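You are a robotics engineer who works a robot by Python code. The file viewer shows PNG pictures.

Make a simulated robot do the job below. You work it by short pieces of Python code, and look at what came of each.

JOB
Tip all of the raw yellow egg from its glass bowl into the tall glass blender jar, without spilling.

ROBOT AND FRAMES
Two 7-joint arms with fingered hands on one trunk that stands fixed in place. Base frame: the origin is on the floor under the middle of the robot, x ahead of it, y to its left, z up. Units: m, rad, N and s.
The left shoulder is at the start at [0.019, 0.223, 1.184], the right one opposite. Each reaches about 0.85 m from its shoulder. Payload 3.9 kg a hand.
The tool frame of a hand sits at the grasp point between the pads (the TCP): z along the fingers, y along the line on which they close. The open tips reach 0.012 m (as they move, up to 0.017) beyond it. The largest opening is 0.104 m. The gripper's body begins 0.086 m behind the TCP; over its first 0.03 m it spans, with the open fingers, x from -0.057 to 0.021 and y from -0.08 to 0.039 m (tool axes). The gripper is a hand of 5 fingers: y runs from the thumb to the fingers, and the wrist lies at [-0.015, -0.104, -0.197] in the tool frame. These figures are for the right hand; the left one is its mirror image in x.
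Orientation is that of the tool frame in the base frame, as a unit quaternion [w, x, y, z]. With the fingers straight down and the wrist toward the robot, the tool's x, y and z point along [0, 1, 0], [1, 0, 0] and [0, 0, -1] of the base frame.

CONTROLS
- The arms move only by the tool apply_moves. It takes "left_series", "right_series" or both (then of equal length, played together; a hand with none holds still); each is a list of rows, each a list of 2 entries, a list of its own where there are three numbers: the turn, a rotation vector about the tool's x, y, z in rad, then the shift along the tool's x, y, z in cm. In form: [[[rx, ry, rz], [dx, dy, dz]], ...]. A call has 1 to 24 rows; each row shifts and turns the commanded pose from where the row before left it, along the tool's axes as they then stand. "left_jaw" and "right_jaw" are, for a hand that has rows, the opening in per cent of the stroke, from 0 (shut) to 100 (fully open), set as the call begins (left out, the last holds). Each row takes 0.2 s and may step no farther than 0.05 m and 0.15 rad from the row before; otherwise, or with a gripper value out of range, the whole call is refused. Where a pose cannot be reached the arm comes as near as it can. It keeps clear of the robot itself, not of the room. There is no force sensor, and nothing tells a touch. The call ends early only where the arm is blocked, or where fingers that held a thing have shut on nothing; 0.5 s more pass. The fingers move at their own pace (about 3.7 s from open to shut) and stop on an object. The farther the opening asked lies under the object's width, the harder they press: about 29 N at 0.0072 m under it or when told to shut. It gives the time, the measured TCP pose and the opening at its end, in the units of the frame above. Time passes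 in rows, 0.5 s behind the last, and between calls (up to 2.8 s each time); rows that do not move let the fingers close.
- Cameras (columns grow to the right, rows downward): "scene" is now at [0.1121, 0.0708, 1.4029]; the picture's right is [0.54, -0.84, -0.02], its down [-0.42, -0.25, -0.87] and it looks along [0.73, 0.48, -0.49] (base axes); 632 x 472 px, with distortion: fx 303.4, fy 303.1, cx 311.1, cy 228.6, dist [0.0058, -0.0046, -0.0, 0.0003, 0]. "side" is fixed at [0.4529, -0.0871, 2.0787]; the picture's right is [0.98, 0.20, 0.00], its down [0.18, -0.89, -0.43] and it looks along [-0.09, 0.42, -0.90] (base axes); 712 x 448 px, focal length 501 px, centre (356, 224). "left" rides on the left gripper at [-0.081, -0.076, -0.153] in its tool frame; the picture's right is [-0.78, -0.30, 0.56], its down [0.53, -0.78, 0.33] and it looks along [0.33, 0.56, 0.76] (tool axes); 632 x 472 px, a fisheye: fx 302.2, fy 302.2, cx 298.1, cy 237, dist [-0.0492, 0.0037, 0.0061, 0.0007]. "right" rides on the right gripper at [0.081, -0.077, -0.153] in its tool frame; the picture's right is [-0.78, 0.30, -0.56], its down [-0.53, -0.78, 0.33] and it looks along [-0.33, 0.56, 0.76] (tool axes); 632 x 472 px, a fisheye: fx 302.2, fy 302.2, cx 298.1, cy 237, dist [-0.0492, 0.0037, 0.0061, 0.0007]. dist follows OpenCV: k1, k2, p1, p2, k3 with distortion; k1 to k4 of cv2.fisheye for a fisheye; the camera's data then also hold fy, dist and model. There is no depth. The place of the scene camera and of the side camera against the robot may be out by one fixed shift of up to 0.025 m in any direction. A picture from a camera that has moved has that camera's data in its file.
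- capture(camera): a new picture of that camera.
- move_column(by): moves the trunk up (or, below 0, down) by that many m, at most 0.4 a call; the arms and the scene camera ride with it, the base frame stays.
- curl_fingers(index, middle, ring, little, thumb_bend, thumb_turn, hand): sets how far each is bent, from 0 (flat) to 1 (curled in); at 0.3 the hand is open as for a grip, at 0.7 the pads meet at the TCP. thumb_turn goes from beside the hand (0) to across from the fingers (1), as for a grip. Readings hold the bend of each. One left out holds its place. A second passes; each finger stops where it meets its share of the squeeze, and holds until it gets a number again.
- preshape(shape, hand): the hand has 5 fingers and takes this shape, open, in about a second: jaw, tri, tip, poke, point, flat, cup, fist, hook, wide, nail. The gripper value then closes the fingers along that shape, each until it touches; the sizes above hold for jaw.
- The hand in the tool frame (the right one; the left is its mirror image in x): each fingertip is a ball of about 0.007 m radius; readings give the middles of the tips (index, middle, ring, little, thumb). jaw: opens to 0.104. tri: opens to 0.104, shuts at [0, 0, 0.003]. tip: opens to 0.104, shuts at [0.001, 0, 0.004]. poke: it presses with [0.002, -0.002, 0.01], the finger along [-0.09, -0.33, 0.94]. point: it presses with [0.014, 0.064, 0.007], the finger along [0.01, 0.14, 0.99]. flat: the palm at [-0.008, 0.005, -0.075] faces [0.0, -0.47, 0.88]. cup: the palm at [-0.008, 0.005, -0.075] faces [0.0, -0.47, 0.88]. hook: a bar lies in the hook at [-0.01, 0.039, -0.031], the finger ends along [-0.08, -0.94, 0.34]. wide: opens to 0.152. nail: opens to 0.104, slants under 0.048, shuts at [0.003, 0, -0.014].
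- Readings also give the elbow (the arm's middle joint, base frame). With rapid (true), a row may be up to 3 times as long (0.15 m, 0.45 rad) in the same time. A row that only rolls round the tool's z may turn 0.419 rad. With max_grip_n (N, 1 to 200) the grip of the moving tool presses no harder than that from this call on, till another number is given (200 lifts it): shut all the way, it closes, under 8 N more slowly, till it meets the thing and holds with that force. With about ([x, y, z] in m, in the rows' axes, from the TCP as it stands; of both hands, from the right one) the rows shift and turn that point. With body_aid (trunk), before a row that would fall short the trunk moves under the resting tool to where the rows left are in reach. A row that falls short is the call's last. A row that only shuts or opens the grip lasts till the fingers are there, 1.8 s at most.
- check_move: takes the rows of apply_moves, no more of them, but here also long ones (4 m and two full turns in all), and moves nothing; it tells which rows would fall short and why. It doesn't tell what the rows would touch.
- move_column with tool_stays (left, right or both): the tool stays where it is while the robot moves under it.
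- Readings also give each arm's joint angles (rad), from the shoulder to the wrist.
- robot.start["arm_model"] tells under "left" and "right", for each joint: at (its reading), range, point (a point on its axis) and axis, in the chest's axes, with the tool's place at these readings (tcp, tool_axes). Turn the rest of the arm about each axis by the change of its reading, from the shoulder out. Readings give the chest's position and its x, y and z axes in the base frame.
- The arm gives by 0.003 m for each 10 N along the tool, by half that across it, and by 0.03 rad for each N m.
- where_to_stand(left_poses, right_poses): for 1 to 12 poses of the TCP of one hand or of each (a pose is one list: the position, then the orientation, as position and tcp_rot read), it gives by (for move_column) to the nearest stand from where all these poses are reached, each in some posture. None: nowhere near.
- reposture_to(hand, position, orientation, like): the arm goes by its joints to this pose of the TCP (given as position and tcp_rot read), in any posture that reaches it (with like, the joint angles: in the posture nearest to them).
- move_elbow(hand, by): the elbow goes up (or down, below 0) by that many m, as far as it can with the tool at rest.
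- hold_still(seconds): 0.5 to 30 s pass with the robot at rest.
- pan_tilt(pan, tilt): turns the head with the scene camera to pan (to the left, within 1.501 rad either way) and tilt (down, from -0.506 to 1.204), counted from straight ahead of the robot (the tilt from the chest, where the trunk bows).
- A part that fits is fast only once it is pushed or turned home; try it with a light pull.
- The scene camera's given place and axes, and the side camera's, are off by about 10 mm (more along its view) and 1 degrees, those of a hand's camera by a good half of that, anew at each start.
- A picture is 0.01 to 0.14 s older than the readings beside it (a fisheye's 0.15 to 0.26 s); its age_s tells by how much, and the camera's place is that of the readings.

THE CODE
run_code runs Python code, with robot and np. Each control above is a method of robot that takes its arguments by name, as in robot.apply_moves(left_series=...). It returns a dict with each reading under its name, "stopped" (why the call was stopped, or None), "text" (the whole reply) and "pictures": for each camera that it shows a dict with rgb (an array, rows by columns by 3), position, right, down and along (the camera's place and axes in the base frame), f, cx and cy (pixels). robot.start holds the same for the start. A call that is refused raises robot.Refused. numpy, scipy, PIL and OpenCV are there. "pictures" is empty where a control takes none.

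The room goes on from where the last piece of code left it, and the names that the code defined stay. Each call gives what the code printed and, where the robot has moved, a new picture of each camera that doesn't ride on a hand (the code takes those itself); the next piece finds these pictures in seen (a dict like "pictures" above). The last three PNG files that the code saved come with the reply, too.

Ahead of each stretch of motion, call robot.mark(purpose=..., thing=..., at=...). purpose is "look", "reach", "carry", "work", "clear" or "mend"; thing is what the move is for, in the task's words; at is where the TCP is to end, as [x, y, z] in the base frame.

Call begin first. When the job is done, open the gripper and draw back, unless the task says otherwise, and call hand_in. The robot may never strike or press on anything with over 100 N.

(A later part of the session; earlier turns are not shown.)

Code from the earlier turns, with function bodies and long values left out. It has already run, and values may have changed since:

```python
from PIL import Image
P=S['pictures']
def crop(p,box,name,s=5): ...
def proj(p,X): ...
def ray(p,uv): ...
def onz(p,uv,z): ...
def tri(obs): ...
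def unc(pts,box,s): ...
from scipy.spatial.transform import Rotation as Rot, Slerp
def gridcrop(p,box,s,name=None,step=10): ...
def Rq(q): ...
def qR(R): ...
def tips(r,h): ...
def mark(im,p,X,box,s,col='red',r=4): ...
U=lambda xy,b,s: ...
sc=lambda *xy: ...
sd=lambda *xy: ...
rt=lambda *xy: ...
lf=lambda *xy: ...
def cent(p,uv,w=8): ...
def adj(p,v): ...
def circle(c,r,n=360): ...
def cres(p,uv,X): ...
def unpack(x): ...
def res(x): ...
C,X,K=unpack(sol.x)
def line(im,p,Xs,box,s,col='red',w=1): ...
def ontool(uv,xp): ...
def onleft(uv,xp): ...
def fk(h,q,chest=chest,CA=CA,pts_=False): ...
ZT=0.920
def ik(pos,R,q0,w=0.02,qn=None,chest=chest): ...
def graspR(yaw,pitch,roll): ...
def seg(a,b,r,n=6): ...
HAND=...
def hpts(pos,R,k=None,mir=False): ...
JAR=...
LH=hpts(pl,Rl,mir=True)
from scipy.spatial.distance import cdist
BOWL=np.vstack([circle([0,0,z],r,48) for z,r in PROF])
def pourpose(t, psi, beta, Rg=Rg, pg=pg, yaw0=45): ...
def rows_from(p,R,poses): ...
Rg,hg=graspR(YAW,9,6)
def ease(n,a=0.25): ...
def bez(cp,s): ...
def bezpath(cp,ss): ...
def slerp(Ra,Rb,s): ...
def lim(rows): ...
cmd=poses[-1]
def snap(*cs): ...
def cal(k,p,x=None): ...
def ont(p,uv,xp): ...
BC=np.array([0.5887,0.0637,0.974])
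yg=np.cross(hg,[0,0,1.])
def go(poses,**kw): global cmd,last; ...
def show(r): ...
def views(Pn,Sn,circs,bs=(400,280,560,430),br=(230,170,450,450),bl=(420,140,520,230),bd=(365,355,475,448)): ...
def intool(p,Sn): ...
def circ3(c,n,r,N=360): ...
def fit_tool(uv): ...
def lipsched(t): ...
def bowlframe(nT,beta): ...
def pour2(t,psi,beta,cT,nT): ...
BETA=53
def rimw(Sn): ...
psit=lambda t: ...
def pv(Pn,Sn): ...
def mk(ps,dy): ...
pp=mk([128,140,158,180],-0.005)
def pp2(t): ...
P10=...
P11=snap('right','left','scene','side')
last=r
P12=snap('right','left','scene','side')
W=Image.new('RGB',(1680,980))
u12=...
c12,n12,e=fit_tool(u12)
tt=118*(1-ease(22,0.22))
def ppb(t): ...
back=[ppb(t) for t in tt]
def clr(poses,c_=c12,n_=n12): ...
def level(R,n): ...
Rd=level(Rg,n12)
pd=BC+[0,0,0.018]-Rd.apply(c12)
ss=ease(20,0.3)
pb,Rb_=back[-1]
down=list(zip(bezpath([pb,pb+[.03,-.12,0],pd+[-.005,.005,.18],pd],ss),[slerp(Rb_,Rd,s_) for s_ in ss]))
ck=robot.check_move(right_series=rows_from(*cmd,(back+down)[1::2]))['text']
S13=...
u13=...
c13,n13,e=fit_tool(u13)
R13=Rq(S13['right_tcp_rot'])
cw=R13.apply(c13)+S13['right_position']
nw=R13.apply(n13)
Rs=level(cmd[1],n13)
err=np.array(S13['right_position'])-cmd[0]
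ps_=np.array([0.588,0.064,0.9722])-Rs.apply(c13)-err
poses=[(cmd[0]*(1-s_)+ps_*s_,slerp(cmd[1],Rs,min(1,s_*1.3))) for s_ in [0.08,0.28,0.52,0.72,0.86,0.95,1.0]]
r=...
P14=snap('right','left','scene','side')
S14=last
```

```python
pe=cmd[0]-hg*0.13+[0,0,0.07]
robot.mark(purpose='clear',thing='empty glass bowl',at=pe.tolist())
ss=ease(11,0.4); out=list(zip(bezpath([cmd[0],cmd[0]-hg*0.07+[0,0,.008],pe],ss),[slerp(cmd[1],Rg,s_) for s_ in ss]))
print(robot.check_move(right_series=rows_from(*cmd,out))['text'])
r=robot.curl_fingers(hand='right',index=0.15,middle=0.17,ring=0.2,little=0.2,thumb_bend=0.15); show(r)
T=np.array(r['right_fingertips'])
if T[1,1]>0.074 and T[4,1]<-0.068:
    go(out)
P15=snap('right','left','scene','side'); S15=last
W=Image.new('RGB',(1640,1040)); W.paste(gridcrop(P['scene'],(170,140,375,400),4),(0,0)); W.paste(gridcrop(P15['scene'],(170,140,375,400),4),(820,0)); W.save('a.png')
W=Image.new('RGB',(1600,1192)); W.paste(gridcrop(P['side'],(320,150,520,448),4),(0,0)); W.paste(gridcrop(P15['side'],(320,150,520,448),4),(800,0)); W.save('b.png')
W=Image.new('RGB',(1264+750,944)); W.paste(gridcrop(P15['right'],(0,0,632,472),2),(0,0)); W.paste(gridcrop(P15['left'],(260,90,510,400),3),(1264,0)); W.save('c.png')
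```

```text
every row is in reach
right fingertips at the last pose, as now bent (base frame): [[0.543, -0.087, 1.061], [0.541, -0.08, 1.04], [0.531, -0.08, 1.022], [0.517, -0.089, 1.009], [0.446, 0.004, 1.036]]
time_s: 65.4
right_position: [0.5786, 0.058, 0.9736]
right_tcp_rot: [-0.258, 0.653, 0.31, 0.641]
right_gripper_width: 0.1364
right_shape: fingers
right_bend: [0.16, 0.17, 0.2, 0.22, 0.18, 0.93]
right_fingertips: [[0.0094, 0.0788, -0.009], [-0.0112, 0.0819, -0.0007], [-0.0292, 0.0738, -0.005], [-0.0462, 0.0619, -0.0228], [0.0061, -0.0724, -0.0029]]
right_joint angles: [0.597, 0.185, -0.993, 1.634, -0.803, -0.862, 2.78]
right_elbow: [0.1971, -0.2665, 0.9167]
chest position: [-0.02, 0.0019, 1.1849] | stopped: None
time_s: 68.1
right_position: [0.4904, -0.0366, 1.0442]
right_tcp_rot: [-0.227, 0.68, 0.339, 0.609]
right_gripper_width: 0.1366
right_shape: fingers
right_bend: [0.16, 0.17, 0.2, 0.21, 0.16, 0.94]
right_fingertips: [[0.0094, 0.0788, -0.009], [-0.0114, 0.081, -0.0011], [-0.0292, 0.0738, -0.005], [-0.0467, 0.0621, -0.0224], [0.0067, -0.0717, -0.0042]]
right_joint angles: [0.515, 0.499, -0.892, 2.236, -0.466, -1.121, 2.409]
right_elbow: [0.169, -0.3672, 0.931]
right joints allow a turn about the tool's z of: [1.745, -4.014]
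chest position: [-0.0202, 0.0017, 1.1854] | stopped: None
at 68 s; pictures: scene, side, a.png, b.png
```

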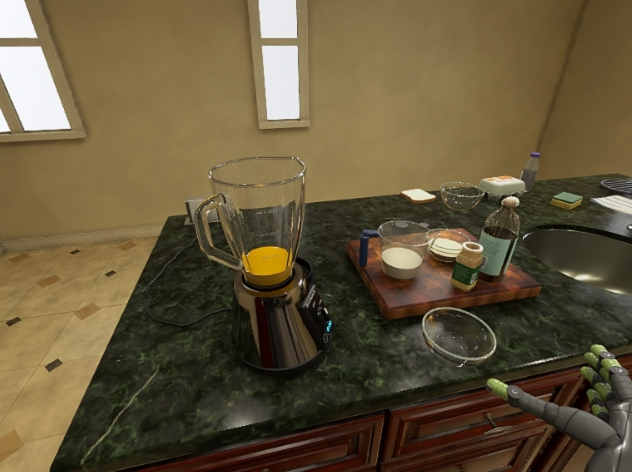

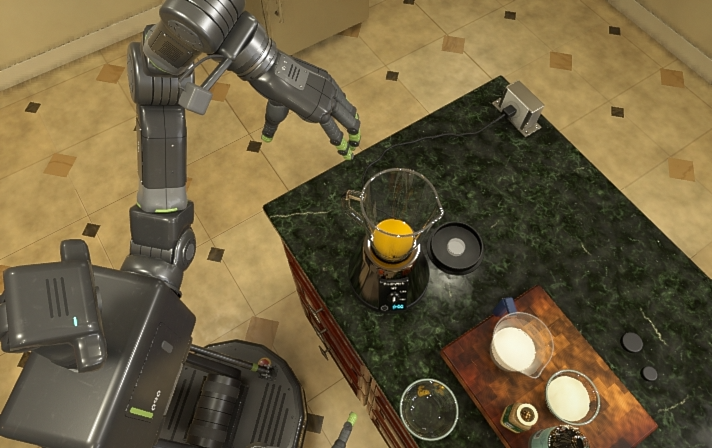

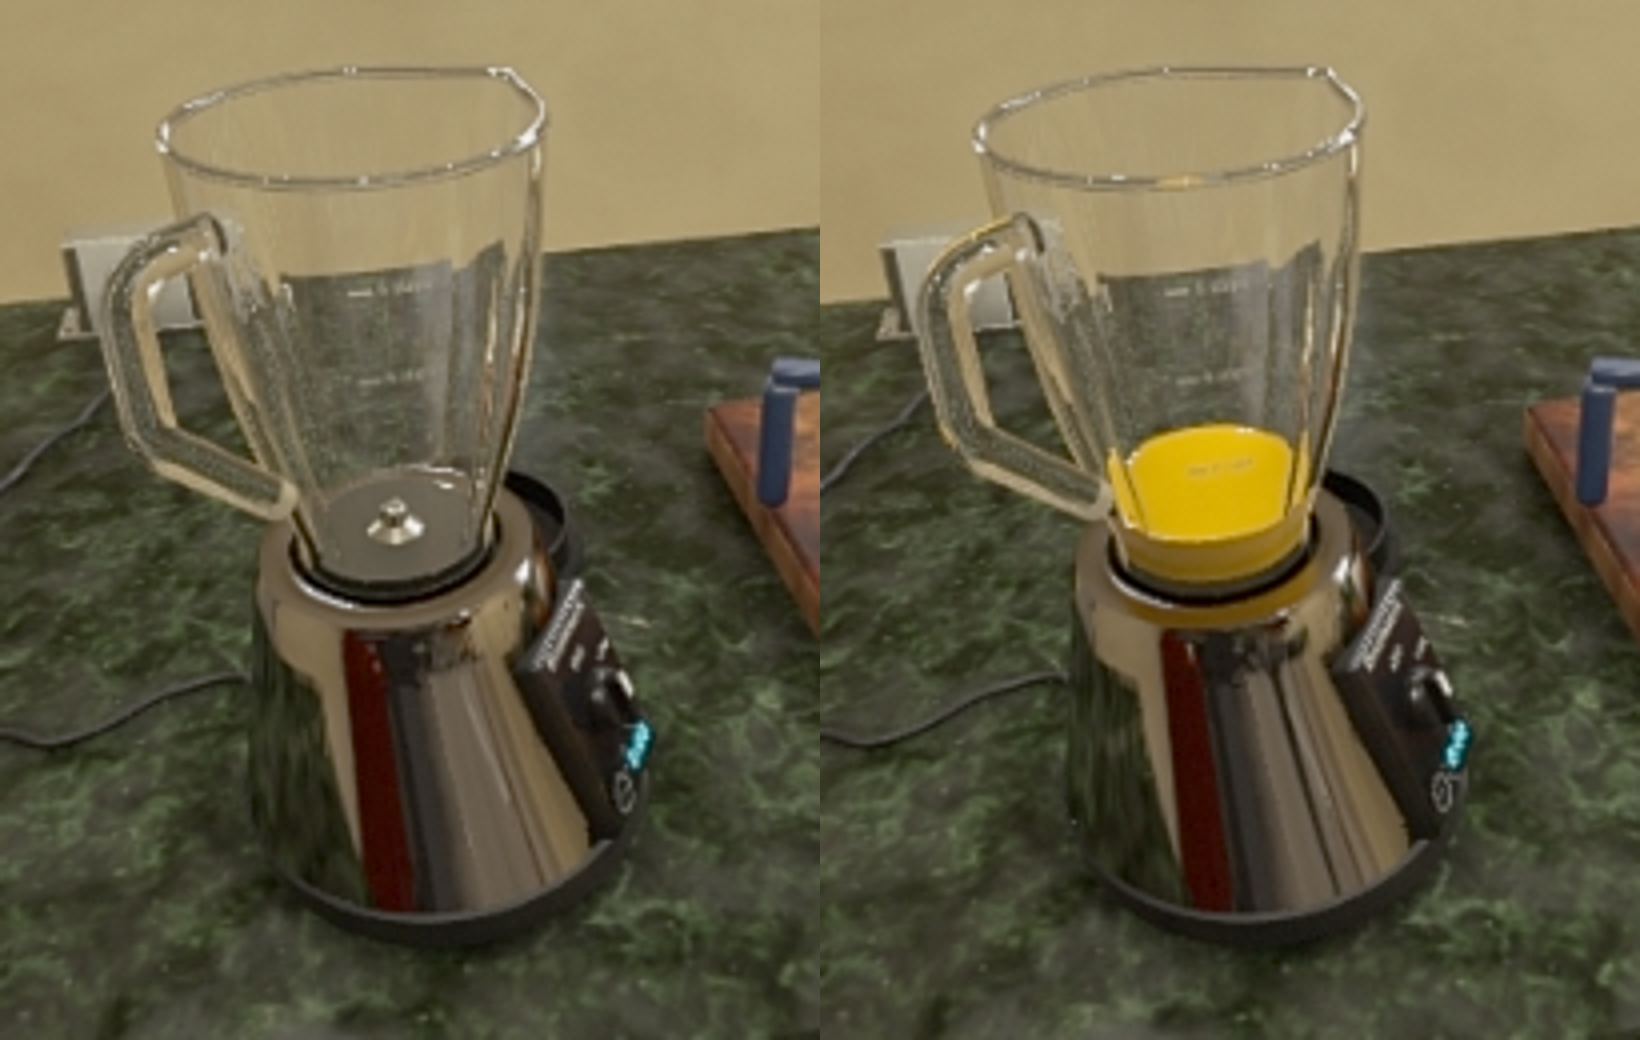

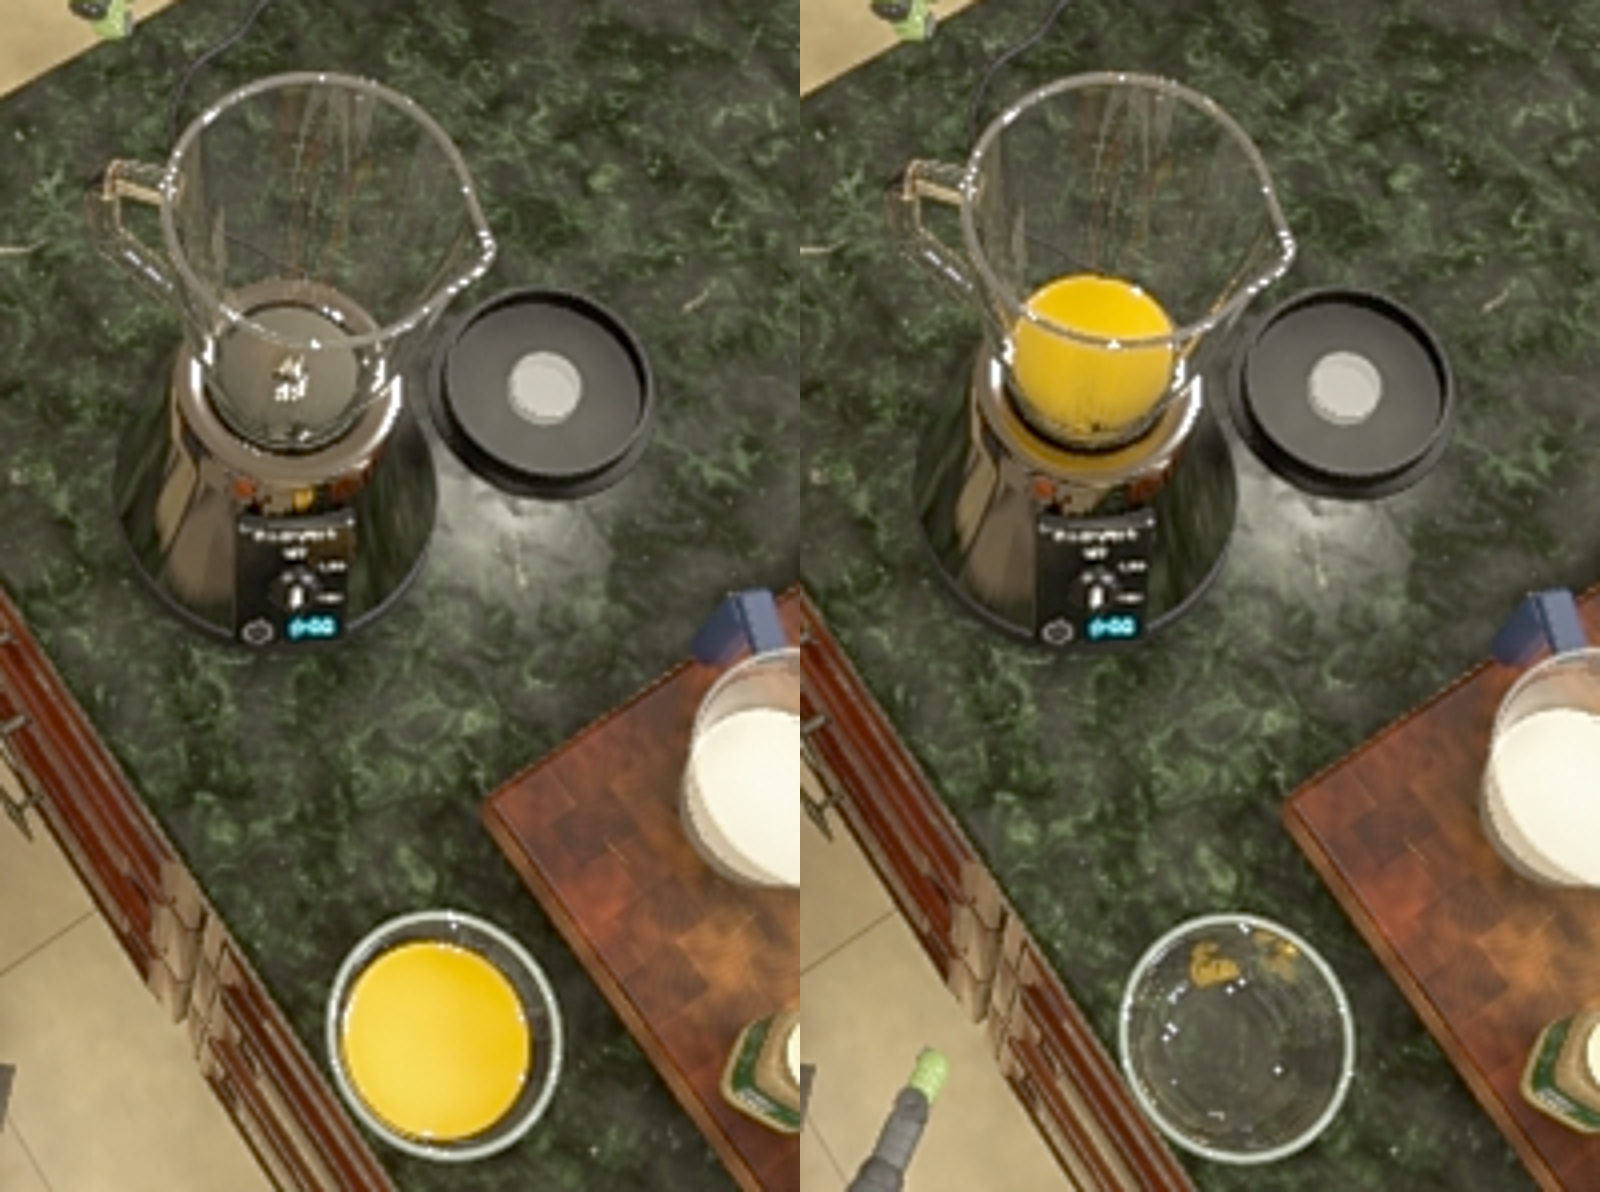

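Request:
hand_in()

```text
Handed in.
```

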